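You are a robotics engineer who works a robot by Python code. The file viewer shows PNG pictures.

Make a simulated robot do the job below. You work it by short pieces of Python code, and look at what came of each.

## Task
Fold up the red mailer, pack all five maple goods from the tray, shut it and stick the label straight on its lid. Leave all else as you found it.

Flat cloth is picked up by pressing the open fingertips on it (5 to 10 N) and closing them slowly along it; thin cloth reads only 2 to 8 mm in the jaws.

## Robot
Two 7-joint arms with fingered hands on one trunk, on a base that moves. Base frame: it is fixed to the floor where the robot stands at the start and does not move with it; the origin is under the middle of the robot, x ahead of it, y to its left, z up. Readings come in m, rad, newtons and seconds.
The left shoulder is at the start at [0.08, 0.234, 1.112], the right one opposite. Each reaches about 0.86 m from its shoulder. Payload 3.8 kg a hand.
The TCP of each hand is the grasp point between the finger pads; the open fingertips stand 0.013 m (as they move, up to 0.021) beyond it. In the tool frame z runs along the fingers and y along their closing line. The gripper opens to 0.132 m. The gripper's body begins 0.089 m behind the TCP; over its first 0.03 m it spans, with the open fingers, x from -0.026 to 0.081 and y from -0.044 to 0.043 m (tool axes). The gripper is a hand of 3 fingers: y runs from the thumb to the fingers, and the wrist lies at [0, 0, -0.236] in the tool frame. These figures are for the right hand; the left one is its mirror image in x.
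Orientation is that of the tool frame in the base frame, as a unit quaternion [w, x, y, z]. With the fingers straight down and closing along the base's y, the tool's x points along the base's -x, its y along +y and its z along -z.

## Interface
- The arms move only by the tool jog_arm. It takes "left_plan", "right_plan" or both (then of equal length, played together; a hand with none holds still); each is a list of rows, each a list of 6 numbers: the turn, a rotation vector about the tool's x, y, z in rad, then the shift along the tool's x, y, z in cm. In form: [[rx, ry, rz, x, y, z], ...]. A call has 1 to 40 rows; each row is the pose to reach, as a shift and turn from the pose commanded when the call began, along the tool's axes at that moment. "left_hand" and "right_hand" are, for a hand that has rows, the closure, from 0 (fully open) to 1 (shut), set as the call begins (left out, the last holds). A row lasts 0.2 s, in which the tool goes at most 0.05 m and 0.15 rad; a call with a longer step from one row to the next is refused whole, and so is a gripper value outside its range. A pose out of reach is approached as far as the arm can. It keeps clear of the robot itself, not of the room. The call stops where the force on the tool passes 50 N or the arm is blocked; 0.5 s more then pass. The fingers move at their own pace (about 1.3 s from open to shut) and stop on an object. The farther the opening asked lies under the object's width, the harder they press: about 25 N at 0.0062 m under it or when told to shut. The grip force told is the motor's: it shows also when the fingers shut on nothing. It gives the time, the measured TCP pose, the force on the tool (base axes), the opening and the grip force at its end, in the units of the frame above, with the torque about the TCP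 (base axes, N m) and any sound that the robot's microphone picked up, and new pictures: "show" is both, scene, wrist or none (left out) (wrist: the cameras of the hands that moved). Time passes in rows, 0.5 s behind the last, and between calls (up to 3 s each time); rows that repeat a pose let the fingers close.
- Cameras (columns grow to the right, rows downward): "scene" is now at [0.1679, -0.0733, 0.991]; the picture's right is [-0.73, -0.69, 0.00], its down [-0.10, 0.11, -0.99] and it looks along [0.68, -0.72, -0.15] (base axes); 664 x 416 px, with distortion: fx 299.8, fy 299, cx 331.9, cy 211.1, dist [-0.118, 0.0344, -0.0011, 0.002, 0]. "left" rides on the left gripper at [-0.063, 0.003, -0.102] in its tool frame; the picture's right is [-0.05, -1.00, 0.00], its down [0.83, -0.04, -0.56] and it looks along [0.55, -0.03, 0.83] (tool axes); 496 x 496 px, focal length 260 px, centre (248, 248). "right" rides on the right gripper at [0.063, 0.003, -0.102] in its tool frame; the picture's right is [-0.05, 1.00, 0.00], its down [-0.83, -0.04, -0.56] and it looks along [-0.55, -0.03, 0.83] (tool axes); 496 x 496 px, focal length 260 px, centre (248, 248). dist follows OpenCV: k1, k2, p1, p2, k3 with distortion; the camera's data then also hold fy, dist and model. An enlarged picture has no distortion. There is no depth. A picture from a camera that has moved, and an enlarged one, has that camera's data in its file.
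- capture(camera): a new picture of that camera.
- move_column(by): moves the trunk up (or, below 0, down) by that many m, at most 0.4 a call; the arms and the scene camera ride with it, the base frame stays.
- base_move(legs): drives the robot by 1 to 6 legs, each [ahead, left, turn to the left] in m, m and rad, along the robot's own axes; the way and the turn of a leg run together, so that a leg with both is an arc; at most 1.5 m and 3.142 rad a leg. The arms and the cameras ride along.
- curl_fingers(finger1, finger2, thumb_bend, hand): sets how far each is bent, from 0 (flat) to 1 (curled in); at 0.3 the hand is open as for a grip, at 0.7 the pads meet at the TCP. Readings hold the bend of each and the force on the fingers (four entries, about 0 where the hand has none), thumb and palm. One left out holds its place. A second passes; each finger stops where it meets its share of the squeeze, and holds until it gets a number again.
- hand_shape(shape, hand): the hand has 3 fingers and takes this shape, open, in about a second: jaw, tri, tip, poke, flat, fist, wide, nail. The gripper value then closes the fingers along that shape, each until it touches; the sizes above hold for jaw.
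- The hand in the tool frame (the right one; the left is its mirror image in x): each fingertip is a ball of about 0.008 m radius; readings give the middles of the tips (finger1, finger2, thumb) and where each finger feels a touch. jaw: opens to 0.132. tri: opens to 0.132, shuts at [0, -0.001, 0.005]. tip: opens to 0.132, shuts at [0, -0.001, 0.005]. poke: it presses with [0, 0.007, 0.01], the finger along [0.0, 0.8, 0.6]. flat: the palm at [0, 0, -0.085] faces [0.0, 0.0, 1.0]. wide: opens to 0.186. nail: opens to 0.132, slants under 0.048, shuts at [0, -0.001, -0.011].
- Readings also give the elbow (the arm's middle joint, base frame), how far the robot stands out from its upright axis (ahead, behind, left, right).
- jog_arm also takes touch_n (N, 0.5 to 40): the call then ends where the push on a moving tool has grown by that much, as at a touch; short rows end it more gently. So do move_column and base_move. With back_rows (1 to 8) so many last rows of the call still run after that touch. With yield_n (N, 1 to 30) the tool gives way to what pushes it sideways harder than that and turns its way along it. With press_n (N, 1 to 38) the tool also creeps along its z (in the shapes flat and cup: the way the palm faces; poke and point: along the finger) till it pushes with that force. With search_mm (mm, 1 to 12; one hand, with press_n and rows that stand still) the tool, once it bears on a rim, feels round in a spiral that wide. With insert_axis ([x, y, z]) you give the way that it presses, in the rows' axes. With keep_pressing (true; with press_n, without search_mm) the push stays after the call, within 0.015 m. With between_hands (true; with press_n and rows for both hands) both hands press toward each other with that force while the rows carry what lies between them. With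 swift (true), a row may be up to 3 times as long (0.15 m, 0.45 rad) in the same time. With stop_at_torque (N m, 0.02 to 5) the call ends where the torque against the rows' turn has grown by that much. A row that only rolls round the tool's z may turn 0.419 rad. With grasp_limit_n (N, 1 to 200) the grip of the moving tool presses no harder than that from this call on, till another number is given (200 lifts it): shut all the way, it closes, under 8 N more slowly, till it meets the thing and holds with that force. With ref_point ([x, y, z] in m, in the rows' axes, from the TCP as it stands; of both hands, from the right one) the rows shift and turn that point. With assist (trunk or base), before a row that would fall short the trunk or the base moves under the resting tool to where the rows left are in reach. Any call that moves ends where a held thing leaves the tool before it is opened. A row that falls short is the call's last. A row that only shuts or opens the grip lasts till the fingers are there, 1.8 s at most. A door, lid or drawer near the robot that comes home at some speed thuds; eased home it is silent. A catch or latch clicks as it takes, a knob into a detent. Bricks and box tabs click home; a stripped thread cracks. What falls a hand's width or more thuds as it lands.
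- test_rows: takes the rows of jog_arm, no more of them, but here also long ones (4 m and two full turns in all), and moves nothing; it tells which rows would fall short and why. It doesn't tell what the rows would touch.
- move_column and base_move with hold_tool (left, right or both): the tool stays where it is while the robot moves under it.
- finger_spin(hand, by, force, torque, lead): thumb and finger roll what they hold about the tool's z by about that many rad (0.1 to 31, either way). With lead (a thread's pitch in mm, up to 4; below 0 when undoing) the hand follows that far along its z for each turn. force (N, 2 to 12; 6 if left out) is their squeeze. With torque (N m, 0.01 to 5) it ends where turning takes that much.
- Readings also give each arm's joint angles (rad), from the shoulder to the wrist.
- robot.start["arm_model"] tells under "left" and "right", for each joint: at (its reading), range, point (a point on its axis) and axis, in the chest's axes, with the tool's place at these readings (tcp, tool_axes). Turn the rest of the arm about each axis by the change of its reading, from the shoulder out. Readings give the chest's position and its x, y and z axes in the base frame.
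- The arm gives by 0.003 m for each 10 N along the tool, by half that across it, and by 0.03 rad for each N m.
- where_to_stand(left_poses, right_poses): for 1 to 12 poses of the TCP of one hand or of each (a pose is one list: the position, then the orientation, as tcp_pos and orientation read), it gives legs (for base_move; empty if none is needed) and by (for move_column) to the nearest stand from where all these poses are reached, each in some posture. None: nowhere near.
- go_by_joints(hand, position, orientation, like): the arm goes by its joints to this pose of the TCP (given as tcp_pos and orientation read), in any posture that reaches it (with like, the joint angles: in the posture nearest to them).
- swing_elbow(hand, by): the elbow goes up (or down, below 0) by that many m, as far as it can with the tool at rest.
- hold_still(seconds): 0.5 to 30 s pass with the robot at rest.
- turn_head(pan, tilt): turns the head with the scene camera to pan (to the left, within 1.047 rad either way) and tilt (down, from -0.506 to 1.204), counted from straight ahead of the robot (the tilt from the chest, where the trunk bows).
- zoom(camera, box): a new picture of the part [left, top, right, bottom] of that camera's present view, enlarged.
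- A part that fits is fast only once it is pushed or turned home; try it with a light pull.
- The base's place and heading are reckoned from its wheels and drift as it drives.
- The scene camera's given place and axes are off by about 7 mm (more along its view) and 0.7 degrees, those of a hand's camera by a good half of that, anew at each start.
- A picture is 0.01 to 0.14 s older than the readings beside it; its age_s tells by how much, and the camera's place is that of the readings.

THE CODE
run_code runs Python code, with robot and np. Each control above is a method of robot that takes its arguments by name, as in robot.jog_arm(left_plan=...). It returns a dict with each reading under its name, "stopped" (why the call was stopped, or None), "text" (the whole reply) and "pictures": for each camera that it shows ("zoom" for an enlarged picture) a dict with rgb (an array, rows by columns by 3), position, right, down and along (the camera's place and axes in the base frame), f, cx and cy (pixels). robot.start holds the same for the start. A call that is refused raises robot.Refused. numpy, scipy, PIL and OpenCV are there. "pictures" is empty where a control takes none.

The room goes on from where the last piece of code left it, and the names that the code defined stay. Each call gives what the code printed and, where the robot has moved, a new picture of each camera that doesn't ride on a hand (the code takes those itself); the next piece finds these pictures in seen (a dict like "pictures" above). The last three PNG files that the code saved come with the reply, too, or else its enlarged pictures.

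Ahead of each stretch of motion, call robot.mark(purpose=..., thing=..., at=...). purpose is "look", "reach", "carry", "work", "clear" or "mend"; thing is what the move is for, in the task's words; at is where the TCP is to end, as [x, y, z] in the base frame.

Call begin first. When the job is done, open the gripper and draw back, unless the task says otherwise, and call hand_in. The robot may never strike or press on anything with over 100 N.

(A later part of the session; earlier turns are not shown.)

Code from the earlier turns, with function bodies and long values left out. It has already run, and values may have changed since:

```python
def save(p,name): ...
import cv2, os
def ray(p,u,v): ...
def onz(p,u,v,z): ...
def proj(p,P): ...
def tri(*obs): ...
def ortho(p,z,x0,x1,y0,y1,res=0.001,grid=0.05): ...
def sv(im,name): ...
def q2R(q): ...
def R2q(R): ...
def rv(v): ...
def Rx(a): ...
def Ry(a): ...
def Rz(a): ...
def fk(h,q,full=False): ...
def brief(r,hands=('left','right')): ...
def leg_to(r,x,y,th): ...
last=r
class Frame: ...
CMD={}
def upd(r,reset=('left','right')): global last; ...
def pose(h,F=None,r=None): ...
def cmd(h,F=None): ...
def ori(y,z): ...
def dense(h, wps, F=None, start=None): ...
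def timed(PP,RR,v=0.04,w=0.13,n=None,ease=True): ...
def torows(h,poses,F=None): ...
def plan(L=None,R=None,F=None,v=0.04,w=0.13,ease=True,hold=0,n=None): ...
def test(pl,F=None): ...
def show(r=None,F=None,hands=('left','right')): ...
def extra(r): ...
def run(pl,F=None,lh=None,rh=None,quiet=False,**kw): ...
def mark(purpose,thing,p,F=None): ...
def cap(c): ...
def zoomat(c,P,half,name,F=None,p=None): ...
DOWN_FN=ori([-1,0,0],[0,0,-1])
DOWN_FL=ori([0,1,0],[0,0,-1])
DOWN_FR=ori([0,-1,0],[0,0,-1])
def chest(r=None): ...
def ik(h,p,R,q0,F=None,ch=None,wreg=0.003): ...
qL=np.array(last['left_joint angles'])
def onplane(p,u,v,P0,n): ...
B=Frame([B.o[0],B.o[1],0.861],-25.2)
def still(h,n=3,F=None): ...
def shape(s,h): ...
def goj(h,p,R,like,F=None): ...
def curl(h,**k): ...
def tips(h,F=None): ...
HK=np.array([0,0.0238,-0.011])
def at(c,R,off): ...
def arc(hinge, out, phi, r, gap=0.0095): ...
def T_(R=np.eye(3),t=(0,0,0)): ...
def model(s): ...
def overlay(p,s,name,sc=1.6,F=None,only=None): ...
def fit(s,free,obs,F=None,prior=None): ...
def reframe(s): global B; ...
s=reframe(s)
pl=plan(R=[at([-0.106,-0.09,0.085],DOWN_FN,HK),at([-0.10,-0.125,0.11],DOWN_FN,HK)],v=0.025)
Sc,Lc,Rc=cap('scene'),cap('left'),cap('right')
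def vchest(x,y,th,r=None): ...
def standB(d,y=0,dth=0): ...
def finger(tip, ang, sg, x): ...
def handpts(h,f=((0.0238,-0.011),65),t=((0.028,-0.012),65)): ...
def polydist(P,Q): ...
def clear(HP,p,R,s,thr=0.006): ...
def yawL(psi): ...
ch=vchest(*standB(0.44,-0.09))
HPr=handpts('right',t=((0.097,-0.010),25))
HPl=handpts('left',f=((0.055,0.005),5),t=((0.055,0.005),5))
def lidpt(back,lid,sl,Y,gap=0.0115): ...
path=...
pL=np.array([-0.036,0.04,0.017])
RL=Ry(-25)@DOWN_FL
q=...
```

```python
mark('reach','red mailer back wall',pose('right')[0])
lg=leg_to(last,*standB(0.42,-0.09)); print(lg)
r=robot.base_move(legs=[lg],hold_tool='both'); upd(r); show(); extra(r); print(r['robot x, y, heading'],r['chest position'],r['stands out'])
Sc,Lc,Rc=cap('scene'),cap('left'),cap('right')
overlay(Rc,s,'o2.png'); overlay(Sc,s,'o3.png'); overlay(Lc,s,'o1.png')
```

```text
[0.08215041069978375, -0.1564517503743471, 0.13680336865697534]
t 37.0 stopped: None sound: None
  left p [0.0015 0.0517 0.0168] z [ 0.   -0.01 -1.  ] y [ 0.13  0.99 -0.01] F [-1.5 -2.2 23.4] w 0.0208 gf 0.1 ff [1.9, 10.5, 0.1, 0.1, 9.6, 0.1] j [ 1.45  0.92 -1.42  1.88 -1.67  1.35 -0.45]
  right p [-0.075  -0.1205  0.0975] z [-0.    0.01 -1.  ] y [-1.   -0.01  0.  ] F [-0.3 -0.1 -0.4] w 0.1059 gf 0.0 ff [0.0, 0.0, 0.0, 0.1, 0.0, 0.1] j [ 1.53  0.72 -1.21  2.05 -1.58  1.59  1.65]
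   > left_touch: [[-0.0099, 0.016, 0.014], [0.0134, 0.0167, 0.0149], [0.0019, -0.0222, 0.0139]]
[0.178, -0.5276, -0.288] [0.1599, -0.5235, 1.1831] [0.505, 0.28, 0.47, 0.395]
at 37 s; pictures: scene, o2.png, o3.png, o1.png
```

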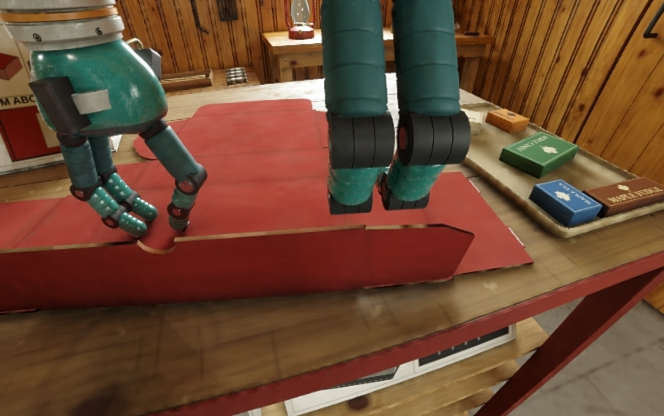

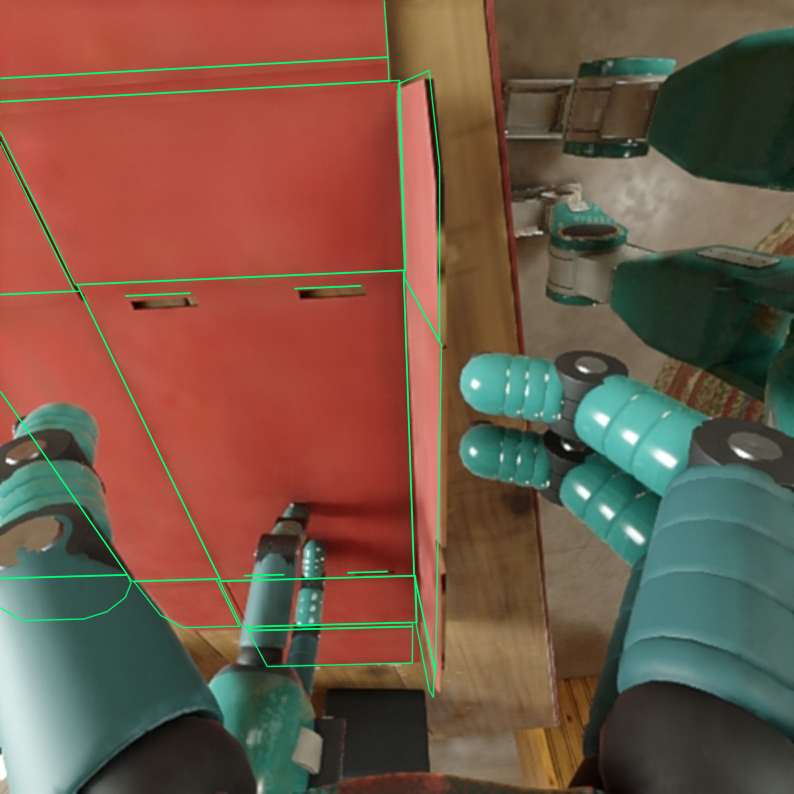

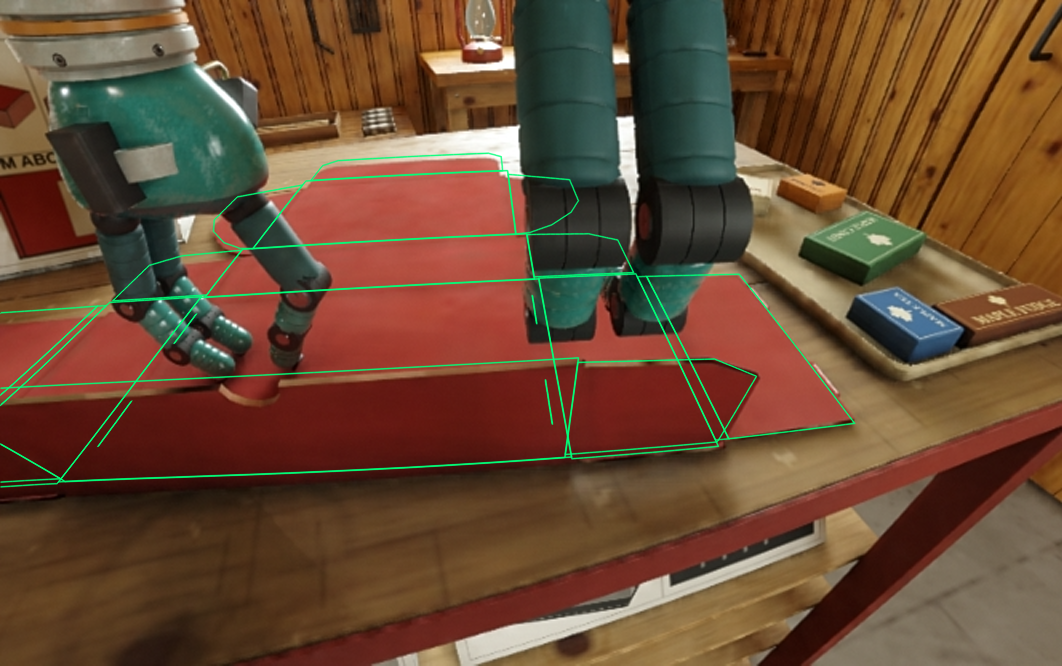

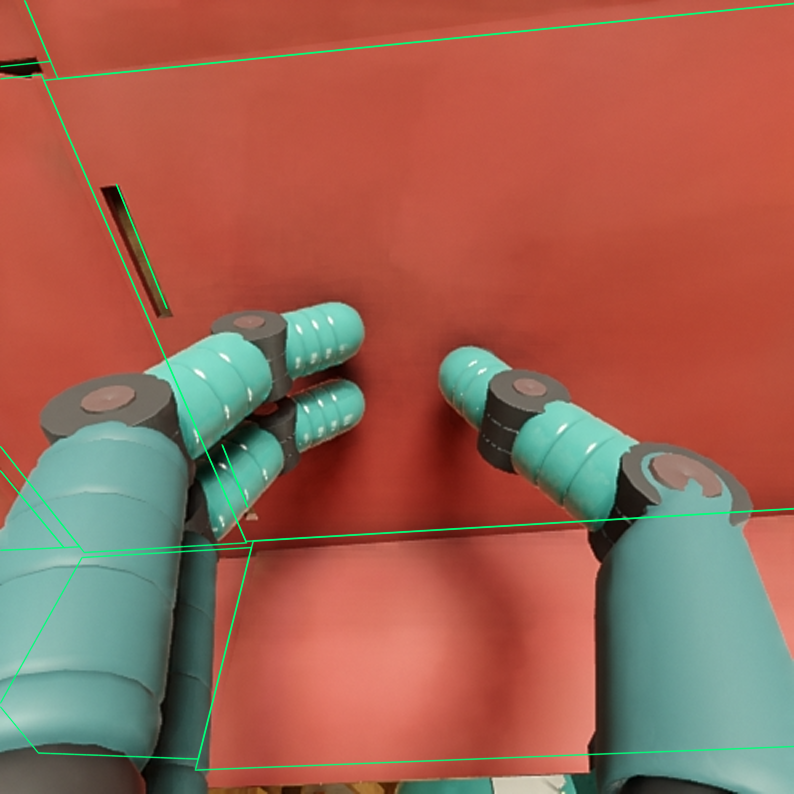

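```python
k=1/1.6
obs=[(Rc,'slotFR',0,298*k,294*k),(Rc,'slotFR',1,365*k,291*k),(Rc,'slotBR',0,197*k,301*k),(Rc,'slotBR',1,132*k,304*k),(Rc,'slotFL',0,353*k,575*k),(Rc,'slotFL',1,394*k,573*k),
(Lc,'slotBL',1,110*k,186*k),(Lc,'slotBL',0,165*k,317*k)]
s=reframe(fit(s,['x','y','yaw'],obs)); print(B.o,B.yaw,B.l(list(last['robot x, y, heading'][:2])+[0.861]))
RLt=Ry(-25)@DOWN_FL
Rh=Rz(-30)@Rx(8)@DOWN_FR
p0=cmd('left')[0]
pl=plan(L=[(p0+[0,0,0.014],None),([-0.018,0.042,0.036],Ry(-14)@DOWN_FL),([-0.036,0.04,0.030],RLt)],R=[at([0.05,-0.17,0.10],Rz(-60)@DOWN_FR,HK),at([0.176,-0.183,0.035],Rh,HK)]); test(pl)
```

```text
{'x': -0.0027, 'y': 0.0032, 'yaw': 0.3} res mm [0.6 0.2 1.1 1.  1.4 2.1 3.3 1.7]
[ 0.5971 -0.5631  0.861 ] -16.885557371062543 [-0.4113 -0.0878  0.    ]
10 rows: every row is in reach
left fingertips at the last pose, as now bent (base frame): [[0.592, -0.496, 0.881], [0.571, -0.491, 0.871], [0.57, -0.529, 0.876]]
right fingertips at the last pose, as now bent (base frame): [[0.72, -0.798, 0.897], [0.703, -0.781, 0.897], [0.799, -0.708, 0.912]]
at 37 s; pictures: scene
```

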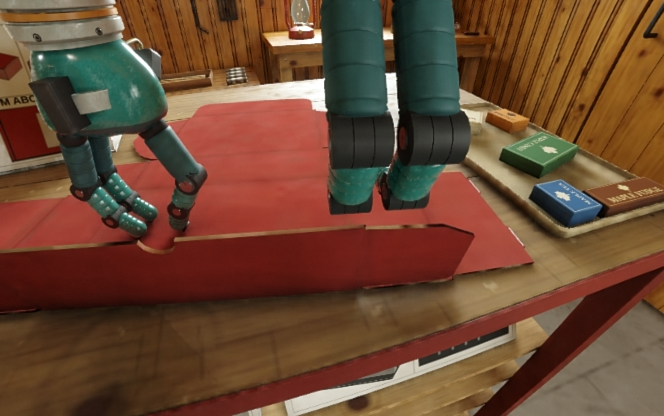

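```python
def sync(h,R=None):
    r=robot.test_rows(**{h+'_plan':[[0,0,0,0,0,0]]})
    l=[x for x in r['text'].split('\n') if 'fingertips' in x and x.startswith(h)][0]
    T=np.array(eval(l.split(':',1)[1])); R=CMD[h][1] if R is None else R
    p=T.mean(0)-R@np.array(last[h+'_fingertips']).mean(0); d=p-CMD[h][0]
    if np.linalg.norm(d)>0.0015: CMD[h]=(p,R)
    print('sync',h,(B.R.T@d).round(4))
sync('left'); sync('right')
p0=pose('left')[0]
pl=plan(L=[(p0+[0,0,0.012],None),([-0.018,0.042,0.036],Ry(-14)@DOWN_FL),([-0.036,0.04,0.029],RLt)],R=[at([0.05,-0.17,0.10],Rz(-60)@DOWN_FR,HK),at([0.176,-0.183,0.035],Rh,HK)]); test(pl)
mark('reach','red mailer back wall',pl['right'][-1][0])
r=run(pl,lh=0.3)
mark('work','red mailer',[-0.036,0.04,0.018])
r=run(plan(L=[([-0.036,0.04,0.010],RLt)],v=0.005,ease=False),touch_n=5); sync('left')
Sc,Lc,Rc=cap('scene'),cap('left'),cap('right')
overlay(Rc,s,'o2.png'); overlay(Lc,s,'o1.png')
```

```text
sync left [-0.0011  0.0046 -0.0112]
sync right [-0.0007  0.0012  0.0012]
10 rows: every row is in reach
left fingertips at the last pose, as now bent (base frame): [[0.592, -0.501, 0.891], [0.57, -0.496, 0.881], [0.57, -0.534, 0.886]]
right fingertips at the last pose, as now bent (base frame): [[0.72, -0.799, 0.896], [0.703, -0.782, 0.896], [0.799, -0.709, 0.911]]
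t 40.1 stopped: None sound: None
  left p [-0.0356  0.0407  0.03  ] z [ 0.42  0.01 -0.91] y [-0.    1.    0.01] F [ 0.4 -0.6  0.2] w 0.0913 gf 0.0 ff [0.1, 0.1, 0.0, 0.0, 0.0, 0.0] j [ 1.41  0.95 -1.49  2.36 -2.26  1.46  0.22]
  right p [ 0.1898 -0.1645  0.0276] z [ 0.07  0.12 -0.99] y [-0.5  -0.86 -0.14] F [ 0.3  0.4 -0.2] w 0.1059 gf 0.1 ff [0.0, 0.0, 0.0, 0.0, 0.0, 0.0] j [ 1.48  0.52 -1.23  0.96 -1.65  1.36 -0.32]
   > left joints allow a turn about the tool's z of: [4.189, -3.316]
   > right joints allow a turn about the tool's z of: [3.316, -2.618]
t 41.4 stopped: stopped in row 4 (left hand): the force on the tool changed by as much as was asked; the commanded pose now lies on the row's line, as far along as the tool got sound: None
  left p [-0.0356  0.0411  0.0211] z [ 0.42  0.01 -0.91] y [-0.    1.    0.01] F [-0.3 -0.7  1.1] w 0.0922 gf 0.1 ff [0.0, 1.2, 0.0, 0.1, 0.1, 0.1] j [ 1.41  0.94 -1.51  2.35 -2.28  1.45  0.22]
   > left_touch: [-, [0.0165, 0.0579, 0.0139], -]
   > left joints allow a turn about the tool's z of: [4.189, -3.491]
   > stopped in row 4 (left hand): the force on the tool changed by as much as was asked; the commanded pose now lies on the row's line, as far along as the tool got
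sync left [-0.0008 -0.0019 -0.0011]
at 41 s; pictures: scene, o2.png, o1.png
```

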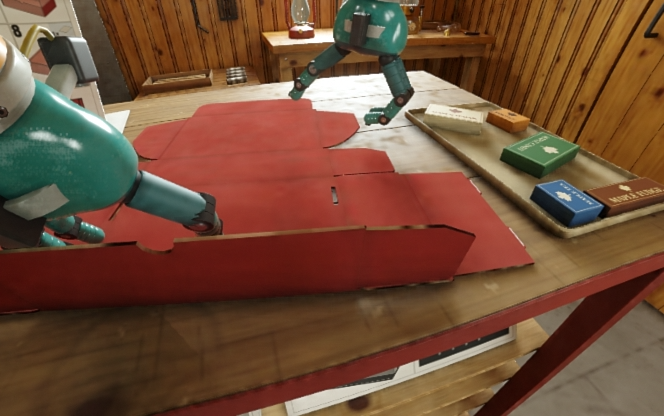

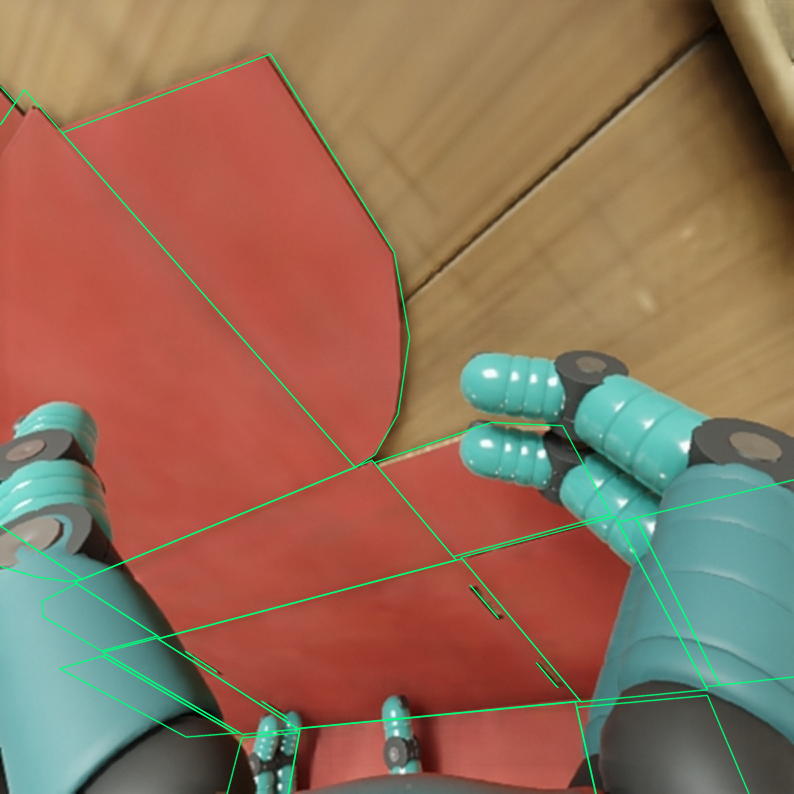

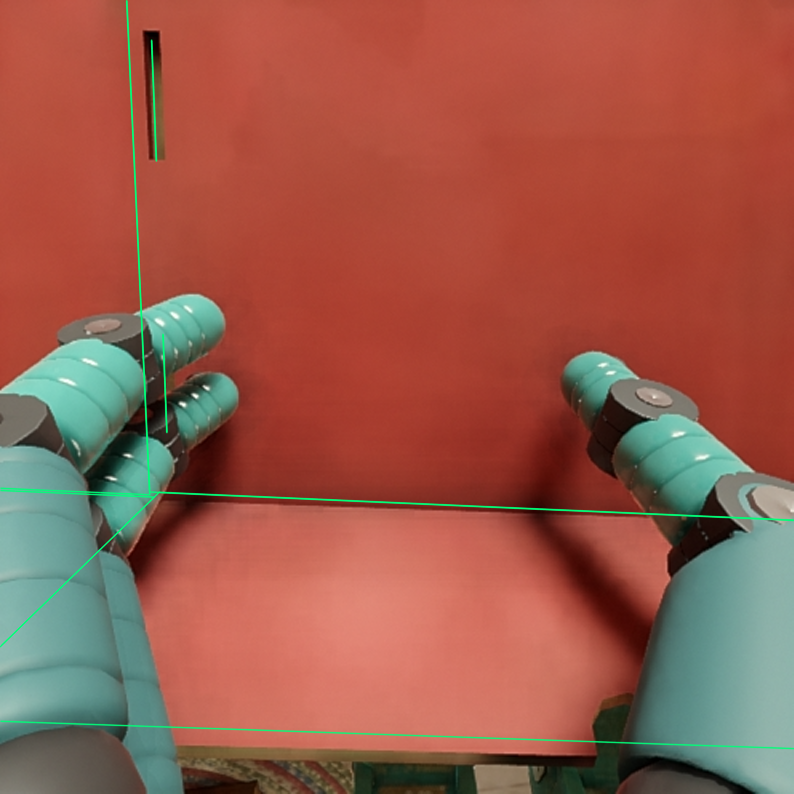

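```python
RLt2=Rx(2.8)@RLt
p,R=cmd('left'); ft=np.array([0.012,0.054,0.005]); pl=plan(L=[at(p+R@ft,RLt2,ft)],hold=4)
r=run(pl,press_n=25,keep_pressing=True,insert_axis=[float(x) for x in R.T@[0,0,-1]])
mark('work','red mailer back wall',at([0.178,-0.180,0.010],Rh,HK)[0])
r=run(plan(R=[at([0.178,-0.180,0.004],Rh,HK)],v=0.005,ease=False),touch_n=2.5); sync('right')
p,R=pose('right'); print('hook',p+R@HK, r['right_fingertips'])
Rc=cap('right'); overlay(Rc,s,'o2.png'); zoomat('scene',[0.18,-0.17,0.01],55,'z1.png');
```

```text
t 42.8 stopped: None sound: None
  left p [-0.0343  0.0384  0.0183] z [ 0.43  0.04 -0.9 ] y [-0.01  1.    0.04] F [-1.5  1.2 25.8] w 0.092 gf 0.0 ff [0.0, 13.9, 0.1, 0.0, 11.6, 0.0] j [ 1.41  0.91 -1.52  2.34 -2.3   1.49  0.23]
   > left_touch: [-, [0.016, 0.0581, 0.0123], [0.0051, -0.0602, 0.0127]]
   > left joints allow a turn about the tool's z of: [4.189, -3.491]
t 44.6 stopped: None sound: None
  right p [ 0.1894 -0.1608 -0.0002] z [ 0.07  0.12 -0.99] y [-0.5  -0.86 -0.14] F [-0.7 -0.2  2.4] w 0.1058 gf 1.1 ff [0.7, 1.6, 0.1, 0.0, 0.0, 0.0] j [ 1.45  0.47 -1.24  0.89 -1.66  1.31 -0.35]
   > left_touch: [-, [0.0159, 0.0585, 0.0138], [0.0054, -0.0605, 0.0133]]
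   > right_touch: [[0.0111, 0.0253, -0.0038], [-0.0121, 0.0247, -0.0037], -]
   > right joints allow a turn about the tool's z of: [3.316, -2.618]
sync right [ 0.0006 -0.0026  0.0008]
hook [ 0.1768 -0.1824  0.0075] [[0.0128, 0.0234, -0.0112], [-0.012, 0.0241, -0.0107], [0.0004, -0.0954, -0.0092]]
at 45 s; pictures: scene, o2.png, z1.png
```

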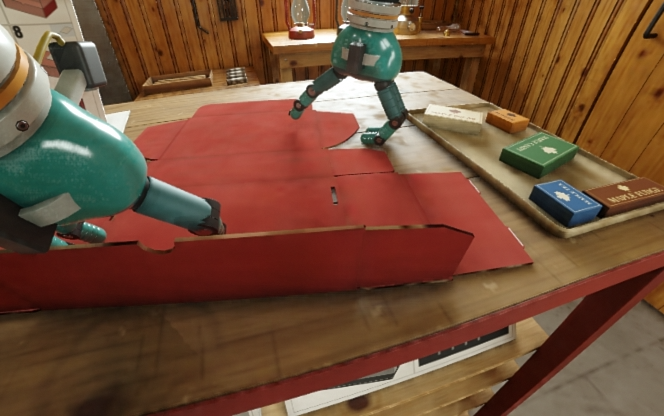

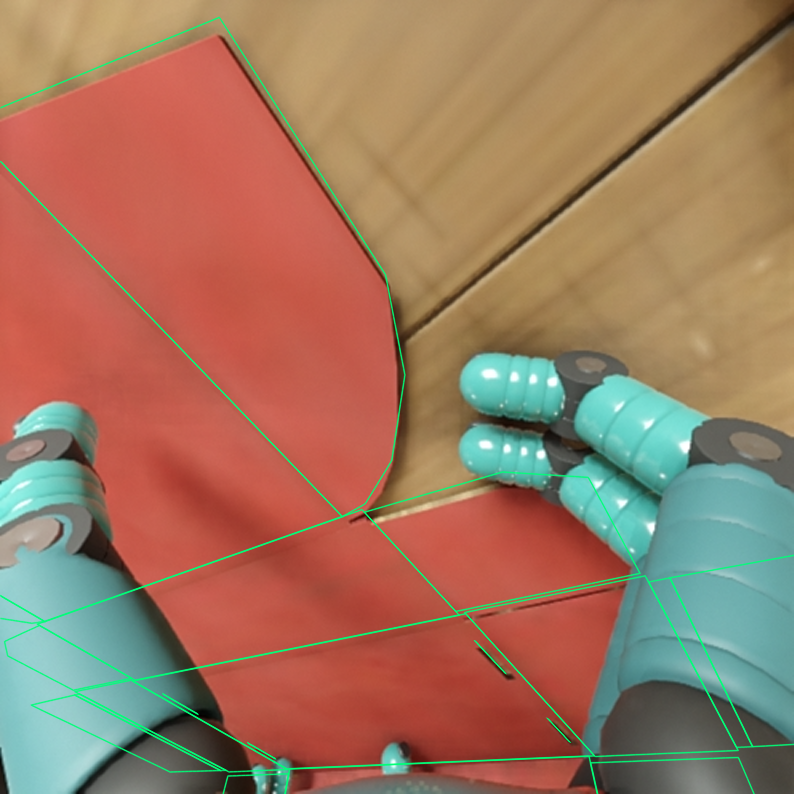

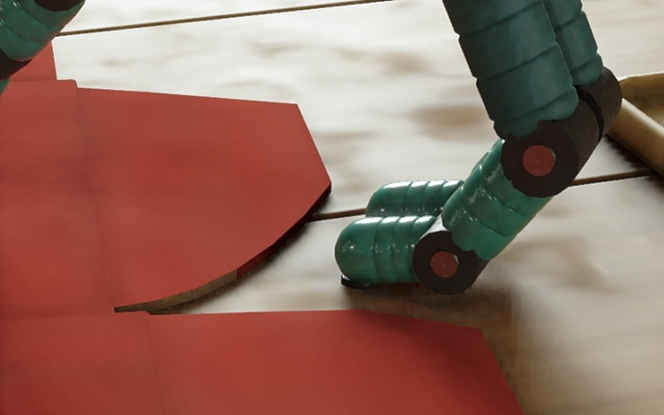

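```python
p,R=cmd('right'); dirh=np.array([0.5,0.866,0])
pl=plan(R=[(p+0.029*dirh,None)],v=0.005,ease=False)
r=run(pl,touch_n=8); print(r['right_fingertips']); p,R=pose('right'); print('hook',p+R@HK)
Rc=cap('right'); overlay(Rc,s,'o2.png'); zoomat('scene',[0.18,-0.17,0.01],55,'z1.png');
```

```text
t 46.5 stopped: stopped in row 6 (right hand): the held thing left the tool; the commanded pose is now the measured one sound: None
  right p [ 0.2014 -0.1432 -0.0009] z [ 0.07  0.11 -0.99] y [-0.5  -0.86 -0.13] F [ 0.1 -1.2  1.6] w 0.1046 gf 0.4 ff [1.2, 0.5, 0.0, 0.0, 0.0, 0.0] j [ 1.49  0.36 -1.24  0.71 -1.65  1.32 -0.41]
   > left_touch: [-, [0.0157, 0.0571, 0.0136], [0.0052, -0.0607, 0.0126]]
   > right_touch: [[0.0122, 0.0198, -0.0049], [-0.0114, 0.0258, -0.0038], -]
   > right joints allow a turn about the tool's z of: [3.316, -2.443]
   > stopped in row 6 (right hand): the held thing left the tool; the commanded pose is now the measured one
[[0.0128, 0.0234, -0.0112], [-0.012, 0.0241, -0.0107], [-0.0004, -0.0951, -0.0091]]
hook [ 0.1888 -0.1648  0.0069]
at 46 s; pictures: scene, o2.png, z1.png
```

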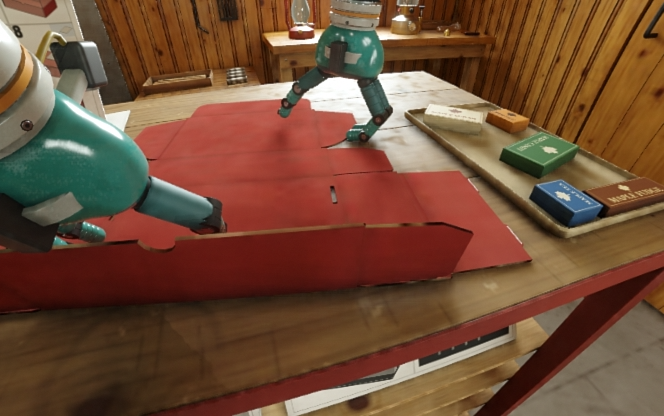

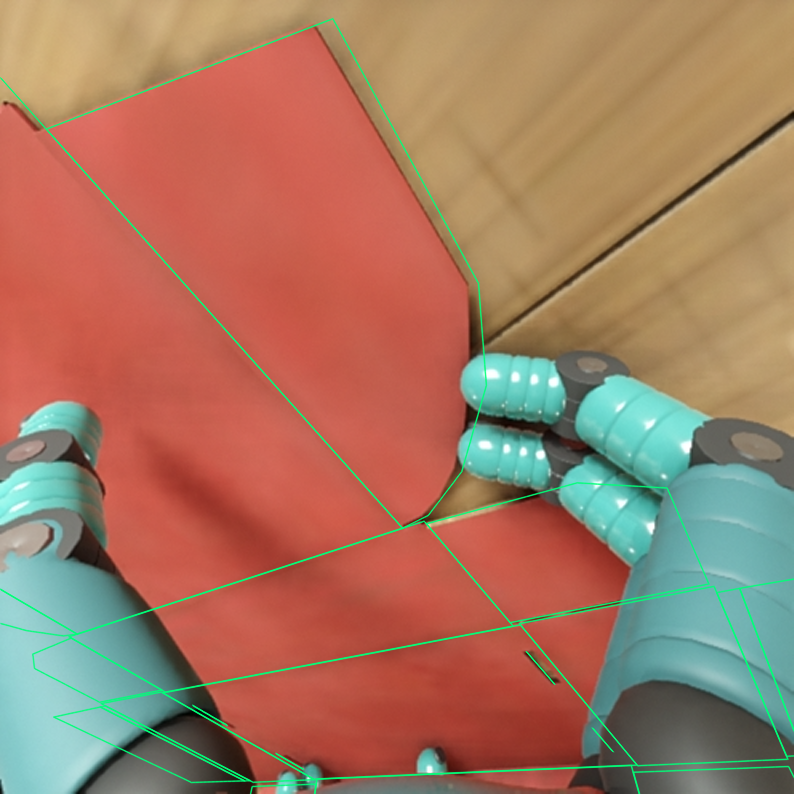

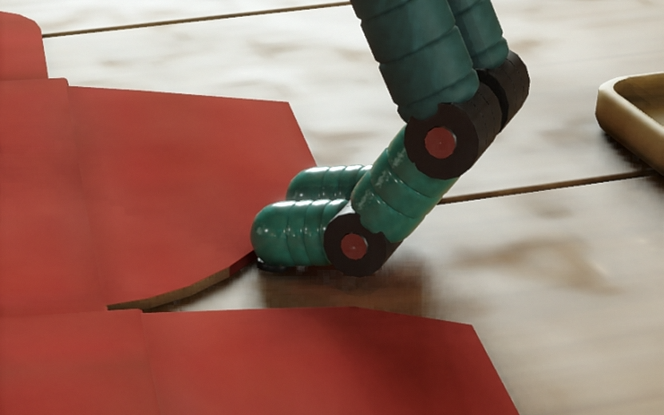

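```python
sync('right'); p,R=cmd('right'); c0=p+R@HK; print(c0)
def scoop(c0,dz,din,tau,rw=0.056):
    th=np.degrees(np.arcsin(min(dz/rw,0.6)))*0.8
    R=Rx(-th)@Rz(-30)@Rx(tau+th*0.87)@DOWN_FR
    return at(c0+0.004*dirh+[0,din,dz],R,HK)
w=[scoop(c0,0,0,8),scoop(c0,0.006,0.0004,20),scoop(c0,0.013,0.0017,38)]
for p,R in w: print(R[:,2].round(2),clear(HPr,p,R,s,0.004))
pl=plan(R=w[:1],v=0.003,ease=False); pl['right']+=timed(*dense('right',w[1:],start=w[0]),v=0.006,w=0.09,ease=False)
test(pl); mark('work','red mailer back wall',pl['right'][-1][0])
r=run(pl); print(r['right_fingertips']); p,R=pose('right'); print('hook',p+R@HK)
Rc=cap('right'); overlay(Rc,s,'o2.png'); zoomat('scene',[0.18,-0.17,0.01],55,'z1.png');
```

```text
sync right [ 0.0013  0.001  -0.0011]
[ 0.1901 -0.1639  0.0059]
[ 0.07  0.12 -0.99] f1tip-wR:-5 f2tip-wR:-5 f11-table:2 f1tip-table:-2 f21-table:2 f2tip-table:-2
[ 0.21  0.28 -0.94] f1tip-wR:1 f2tip-wR:0 f21-table:4 f2tip-table:3
[ 0.37  0.5  -0.78] f21-table:4
8 rows: every row is in reach
right fingertips at the last pose, as now bent (base frame): [[0.743, -0.779, 0.881], [0.727, -0.762, 0.879], [0.8, -0.701, 0.951]]
t 49.3 stopped: None sound: None
  right p [ 0.2055 -0.1367  0.0241] z [ 0.37  0.5  -0.78] y [-0.34 -0.71 -0.61] F [ 0.  -0.5 -0.3] w 0.1058 gf 0.0 ff [0.0, 0.1, 0.0, 0.0, 0.1, 0.0] j [ 1.23  0.72 -1.11  1.33 -1.74  0.83 -0.29]
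   > left_touch: [-, [0.0162, 0.0587, 0.0143], [0.005, -0.0608, 0.0124]]
   > right joints allow a turn about the tool's z of: [3.84, -2.618]
[[0.0128, 0.0234, -0.0112], [-0.0119, 0.025, -0.0112], [-0.0009, -0.0966, -0.0095]]
hook [ 0.1933 -0.1592  0.0181]
at 49 s; pictures: scene, o2.png, z1.png
```

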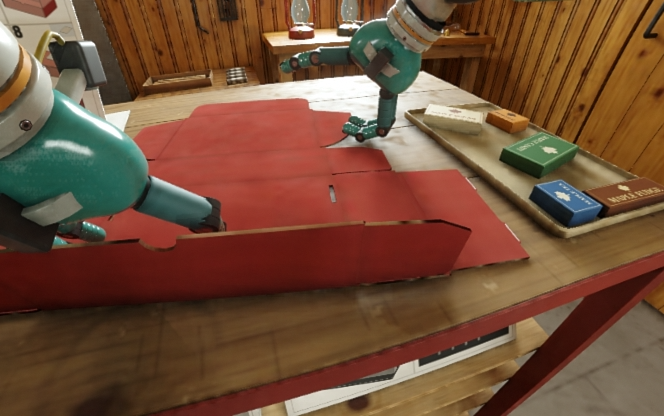

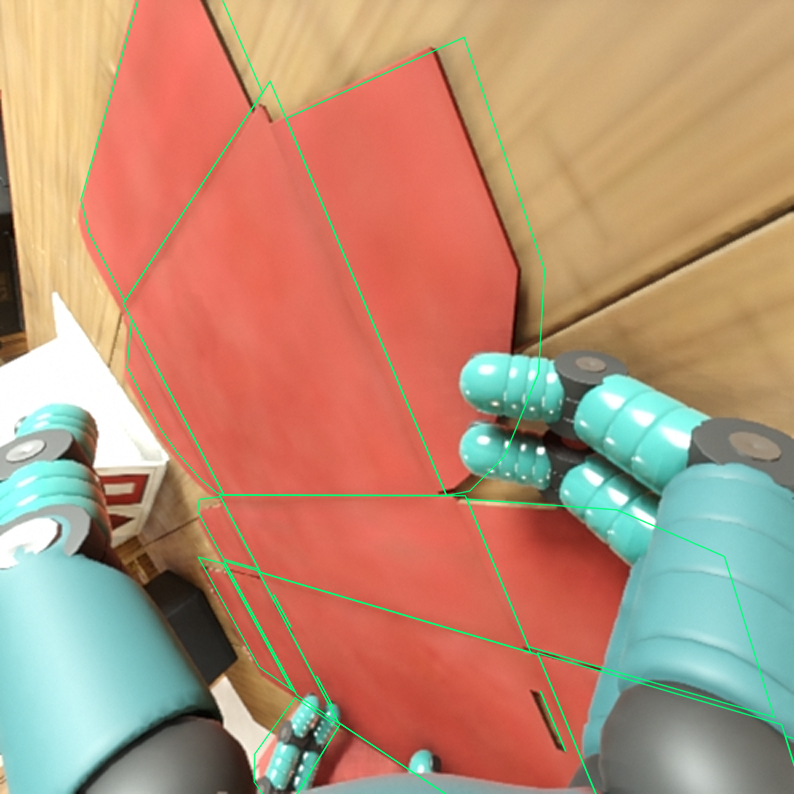

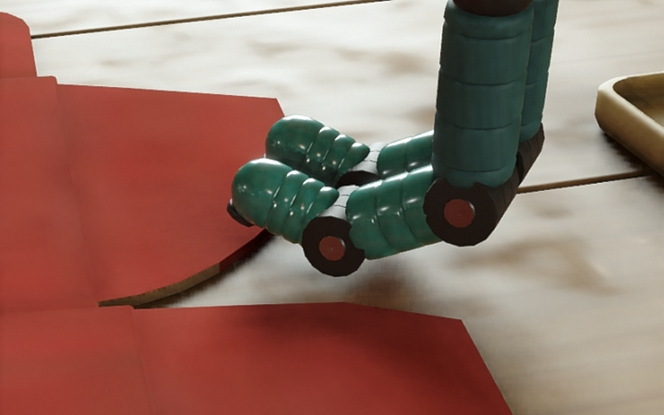

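```python
Sc,Lc,Rc=cap('scene'),cap('left'),cap('right')
sv(ortho(B.cam(Rc),0.003,-0.1,0.38,-0.22,0.2,0.0006),'o1.png'); save(Lc,'c_left.png'); sv(ortho(B.cam(Sc),0.003,-0.1,0.38,-0.45,0.2,0.0007),'o2.png')
```

```text
at 49 s; pictures: o1.png, c_left.png, o2.png
```

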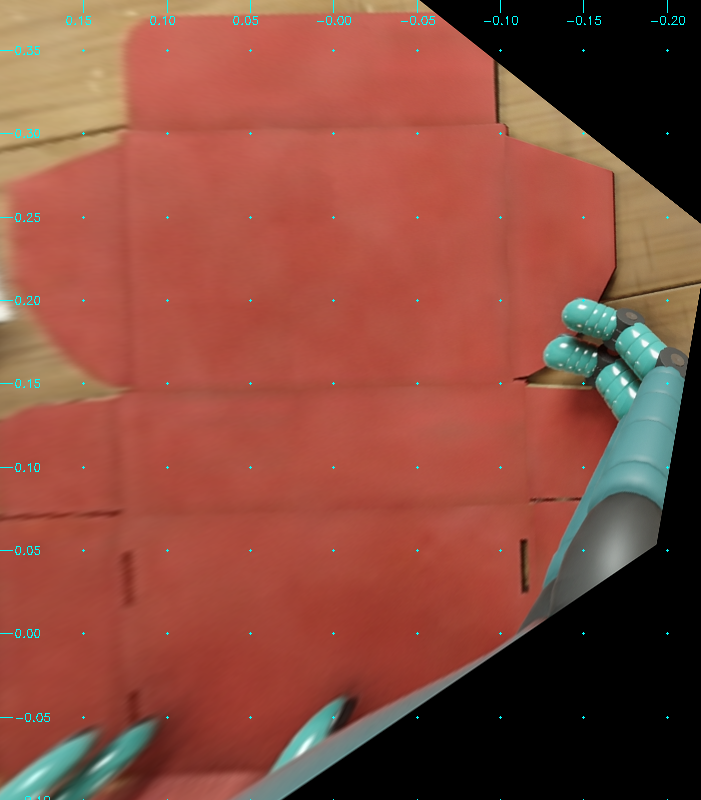

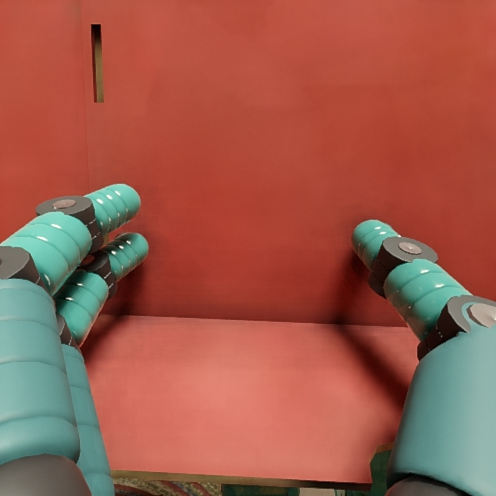

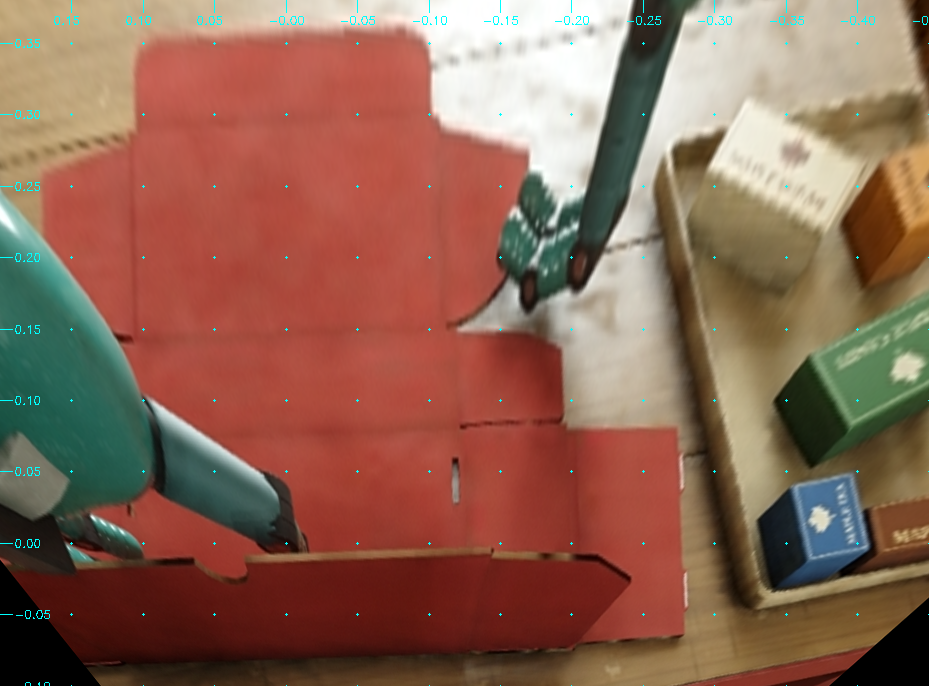

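```python
s.update(x=-0.004,y=0.003,yaw=1.6); s=reframe(s)
sync('left'); p0=pose('left')[0]
Re=Rz(-10)@Rx(58)@DOWN_FR
Lw=[(p0+[0.003,0,0.02],None),([-0.035,0.02,0.085],Ry(-8)@yawL(35)),([-0.07,-0.005,0.108],yawL(80)),([-0.088,-0.02,0.095],yawL(90)),([-0.0885,-0.02,0.052],yawL(90))]
Rw=[at([0.185,-0.185,0.034],Rz(-22)@Rx(45)@DOWN_FR,HK),at([0.182,-0.198,0.031],Re,HK)]
pl=plan(L=Lw,R=Rw,w=0.145); test(pl)
HPl2=handpts('left',f=((0.040,0.005),15),t=((0.040,0.005),15))
for p,R in pl['left']: print(p.round(3),clear(HPl2,p,R,s,0.008),'|',clear(HPl,p,R,s,0.008))
print(clear(HPr,*Rw[-1],s))
```

```text
sync left [-0.0018  0.0011 -0.0102]
15 rows: every row is in reach
left fingertips at the last pose, as now bent (base frame): [[0.455, -0.528, 0.909], [0.449, -0.552, 0.909], [0.557, -0.569, 0.908]]
right fingertips at the last pose, as now bent (base frame): [[0.729, -0.803, 0.892], [0.707, -0.793, 0.891], [0.746, -0.739, 0.993]]
[-0.029  0.038  0.027]  | 
[-0.028  0.037  0.05 ]  | 
[-0.029  0.034  0.062]  | 
[-0.03   0.031  0.071]  | 
[-0.032  0.026  0.077]  | 
[-0.034  0.022  0.083]  | 
[-0.037  0.018  0.088]  | f2tip-front:3
[-0.041  0.014  0.094]  | f2tip-front:1
[-0.046  0.011  0.099]  | 
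[-0.052  0.007  0.104]  | 
[-0.06   0.002  0.107]  | 
[-0.069 -0.004  0.108]  | 
[-0.085 -0.017  0.101]  | 
[-0.088 -0.02   0.071]  | 
[-0.088 -0.02   0.052]  |
at 49 s; pictures: scene
```

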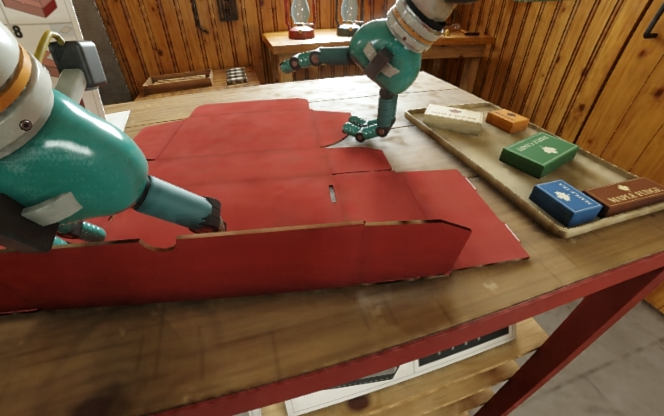

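```python
mark('mend','red mailer front wall',[-0.0885,-0.02,0.052])
r=run(pl,lh=0.68)
r=run(still('left',3),lh=1.0,grasp_limit_n=15)
Sc,Lc,Rc=cap('scene'),cap('left'),cap('right'); overlay(Rc,s,'o2.png'); overlay(Lc,s,'o1.png')
```

```text
t 53.5 stopped: None sound: None
  left p [-0.0895 -0.018   0.0524] z [-0.01  0.   -1.  ] y [-1.    0.01  0.01] F [-0.4 -0.  -0.5] w 0.0415 gf 0.0 ff [0.0, 0.0, 0.1, 0.0, 0.0, 0.0] j [ 1.42  0.78 -1.27  2.16 -1.7   1.55  1.67]
  right p [ 0.1859 -0.1771  0.0451] z [ 0.15  0.83 -0.53] y [-0.09 -0.52 -0.85] F [-0.6  0.3  0. ] w 0.1052 gf 0.1 ff [0.0, 0.0, 0.0, 0.0, 0.1, 0.0] j [ 1.05  0.69 -0.76  1.04 -1.13  1.08 -1.27]
   > left joints allow a turn about the tool's z of: [4.712, -1.396]
   > right joints allow a turn about the tool's z of: [5.236, -1.745]
t 55.8 stopped: None sound: None
  left p [-0.0897 -0.0182  0.0525] z [-0.01  0.   -1.  ] y [-1.    0.01  0.01] F [ 0.4 -0.7 -0.5] w 0.0 gf 15.9 ff [6.7, 8.0, 0.0, 0.0, 14.9, 0.0] j [ 1.43  0.78 -1.27  2.16 -1.7   1.55  1.67]
   > left_touch: [[-0.0119, 0.0039, 0.0039], [0.0111, 0.0032, 0.0045], [-0.0003, 0.0002, 0.0056]]
   > left joints allow a turn about the tool's z of: [4.712, -1.396]
at 56 s; pictures: scene, o2.png, o1.png
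```

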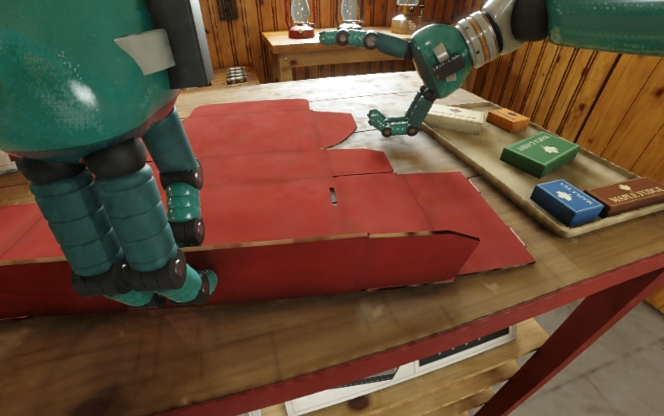

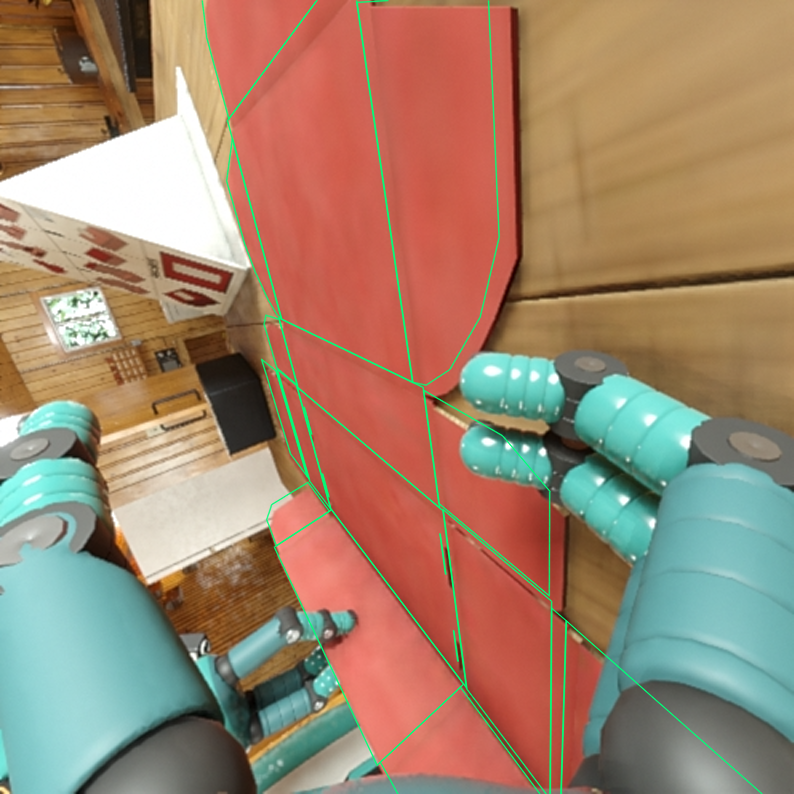

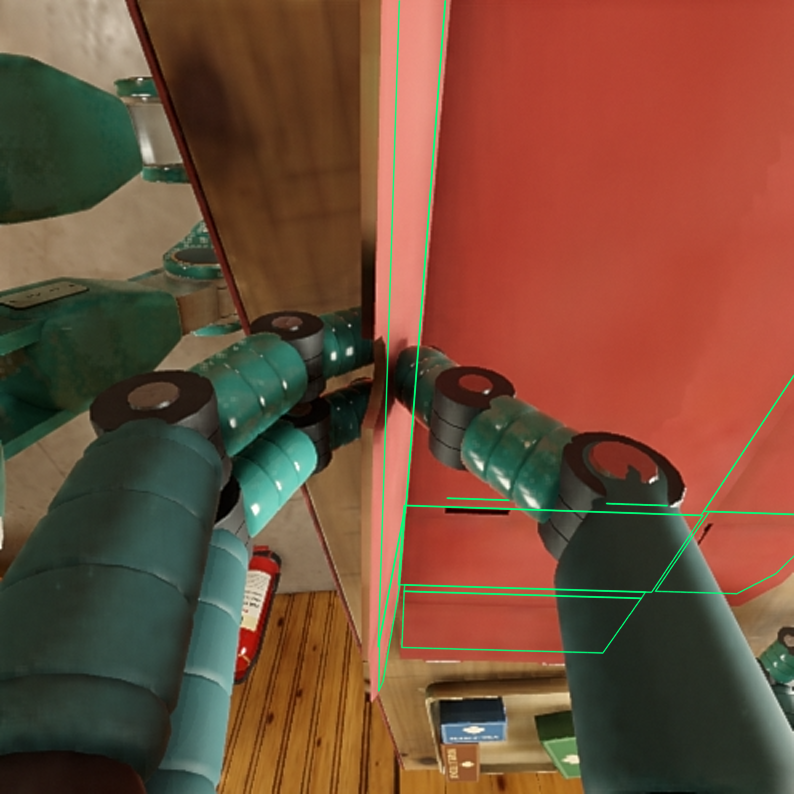

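```python
pl0,Rl0=cmd('left'); piv=np.array([0,0.124,0])
def tipL(a,h=0.0): M=Rx(-a); return (piv+M@(pl0-piv)+[0,0,h],M@Rl0)
pl=plan(L=[tipL(6,0.003),tipL(12,0.005)],v=0.012); mark('mend','red mailer',pl['left'][-1][0])
r=run(pl)
Sc,Lc,Rc=cap('scene'),cap('left'),cap('right'); t=dict(s,roll=-12,z=0.031,y=0.003,oL=10,front=77); overlay(Rc,t,'o2.png'); overlay(Sc,t,'o1.png')
```

```text
t 57.1 stopped: None sound: None
  left p [-0.0878 -0.0039  0.0856] z [-0.01 -0.2  -0.98] y [-1.  0.  0.] F [ 0.1 -0.2 -0.9] w 0.0 gf 14.9 ff [7.4, 7.8, 0.1, 0.0, 15.2, 0.1] j [ 1.36  0.98 -1.14  2.27 -1.62  1.4   1.57]
   > left_touch: [[-0.0105, 0.0025, 0.0036], [0.0123, 0.0026, 0.0051], [0.0, 0.0, 0.0051]]
   > left joints allow a turn about the tool's z of: [4.538, -1.396]
at 57 s; pictures: scene, o2.png, o1.png
```

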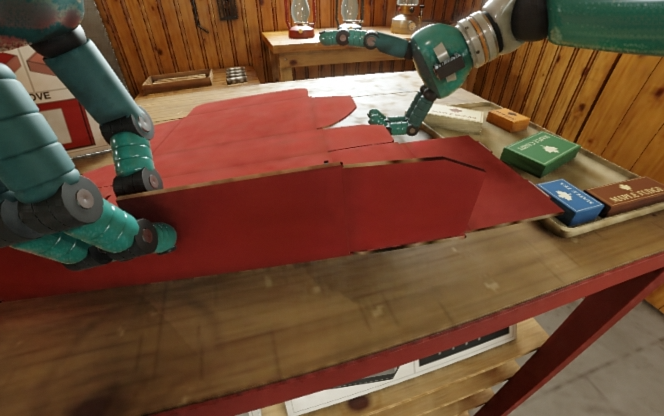

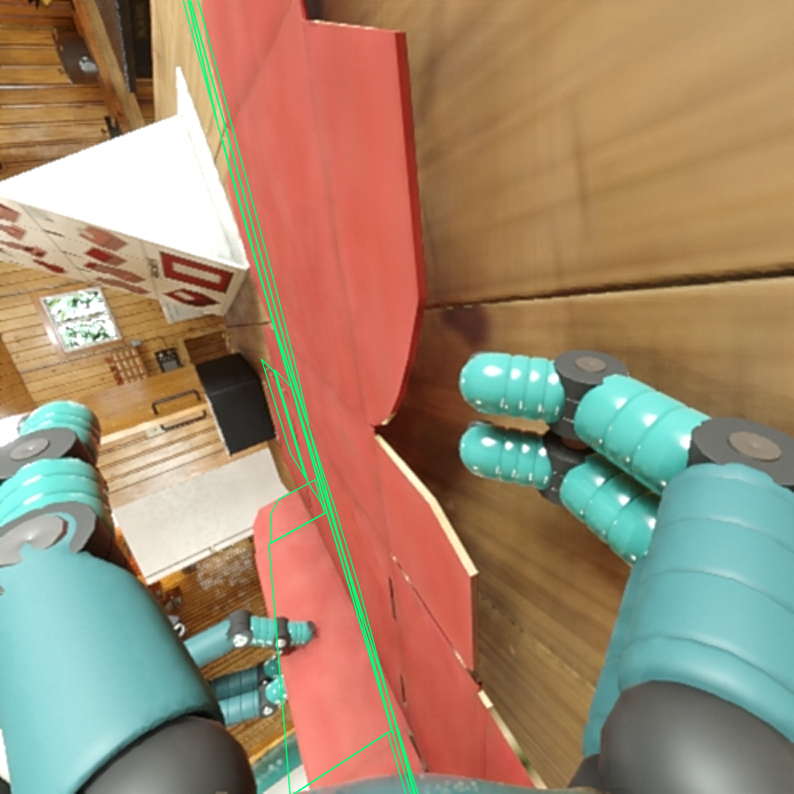

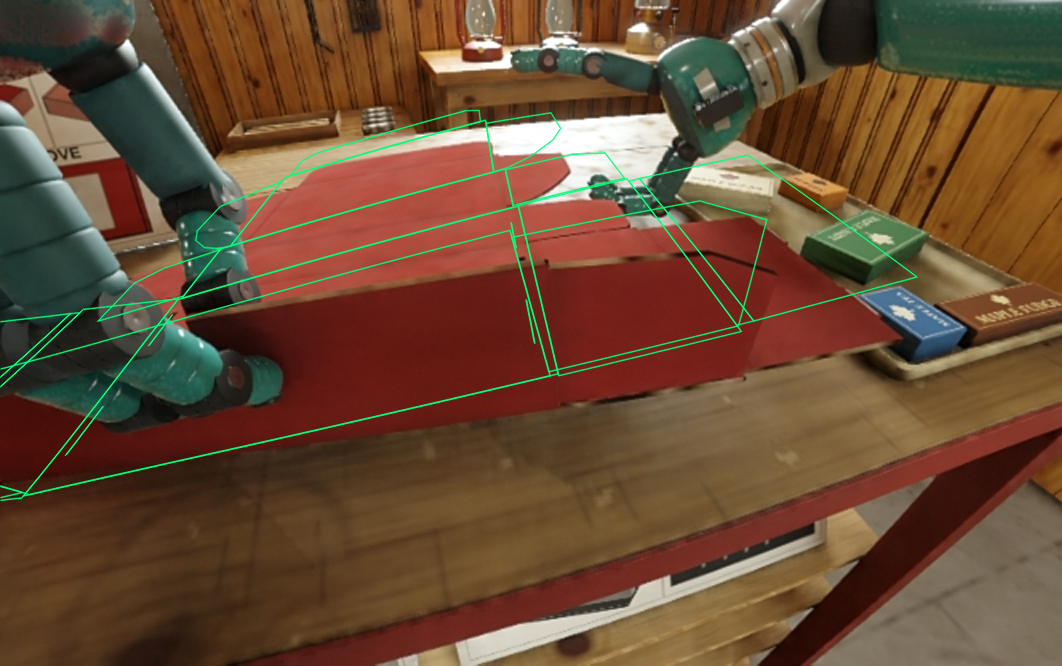

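```python
def triB(*o): X,e=tri(*[(p,u*k,v*k) for p,u,v in o]); return B.l(X),e
print('wing5',triB((Rc,402,33),(Sc,561,155)))
print('wing4',triB((Rc,418,298),(Sc,569,171)))
print('notch',triB((Rc,376,428),(Sc,519,204)))
print('ear2',triB((Rc,471,574),(Sc,624,209)))
print('ear1',triB((Rc,473,668),(Sc,630,226)))
```

```text
wing5 (array([ 0.2639, -0.1789,  0.0313]), [0.0003, 0.0003])
wing4 (array([ 0.2066, -0.1764,  0.0348]), [0.0001, 0.0001])
notch (array([ 0.1433, -0.1251,  0.0327]), [0.0002, 0.0002])
ear2 (array([ 0.1179, -0.1981,  0.0382]), [0.0041, 0.0041])
ear1 (array([ 0.0745, -0.1939,  0.0431]), [0.0007, 0.0007])
at 57 s; pictures: none, as the robot has not moved
```

```python
pl=plan(L=[tipL(18,0.007)],v=0.012); mark('mend','red mailer',pl['left'][-1][0])
r=run(pl)
Sc,Lc,Rc=cap('scene'),cap('left'),cap('right')
def big(p,name,sc=1.6): sv(cv2.resize(p['rgb'],None,fx=sc,fy=sc,interpolation=cv2.INTER_CUBIC),name)
big(Sc,'o1.png'); big(Rc,'o2.png')
```

```text
t 58.1 stopped: None sound: None
  left p [-0.088   0.0033  0.1017] z [-0.01 -0.31 -0.95] y [-1.    0.01  0.  ] F [ 0.6 -0.7 -0.1] w 0.0 gf 14.4 ff [6.3, 7.7, 0.1, 0.1, 14.2, 0.0] j [ 1.31  1.09 -1.07  2.31 -1.57  1.31  1.49]
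   > left_touch: [[-0.0108, 0.0029, 0.004], [0.012, 0.0038, 0.0057], [0.0006, 0.0005, 0.0041]]
   > left joints allow a turn about the tool's z of: [4.363, -1.396]
at 58 s; pictures: scene, o1.png, o2.png
```

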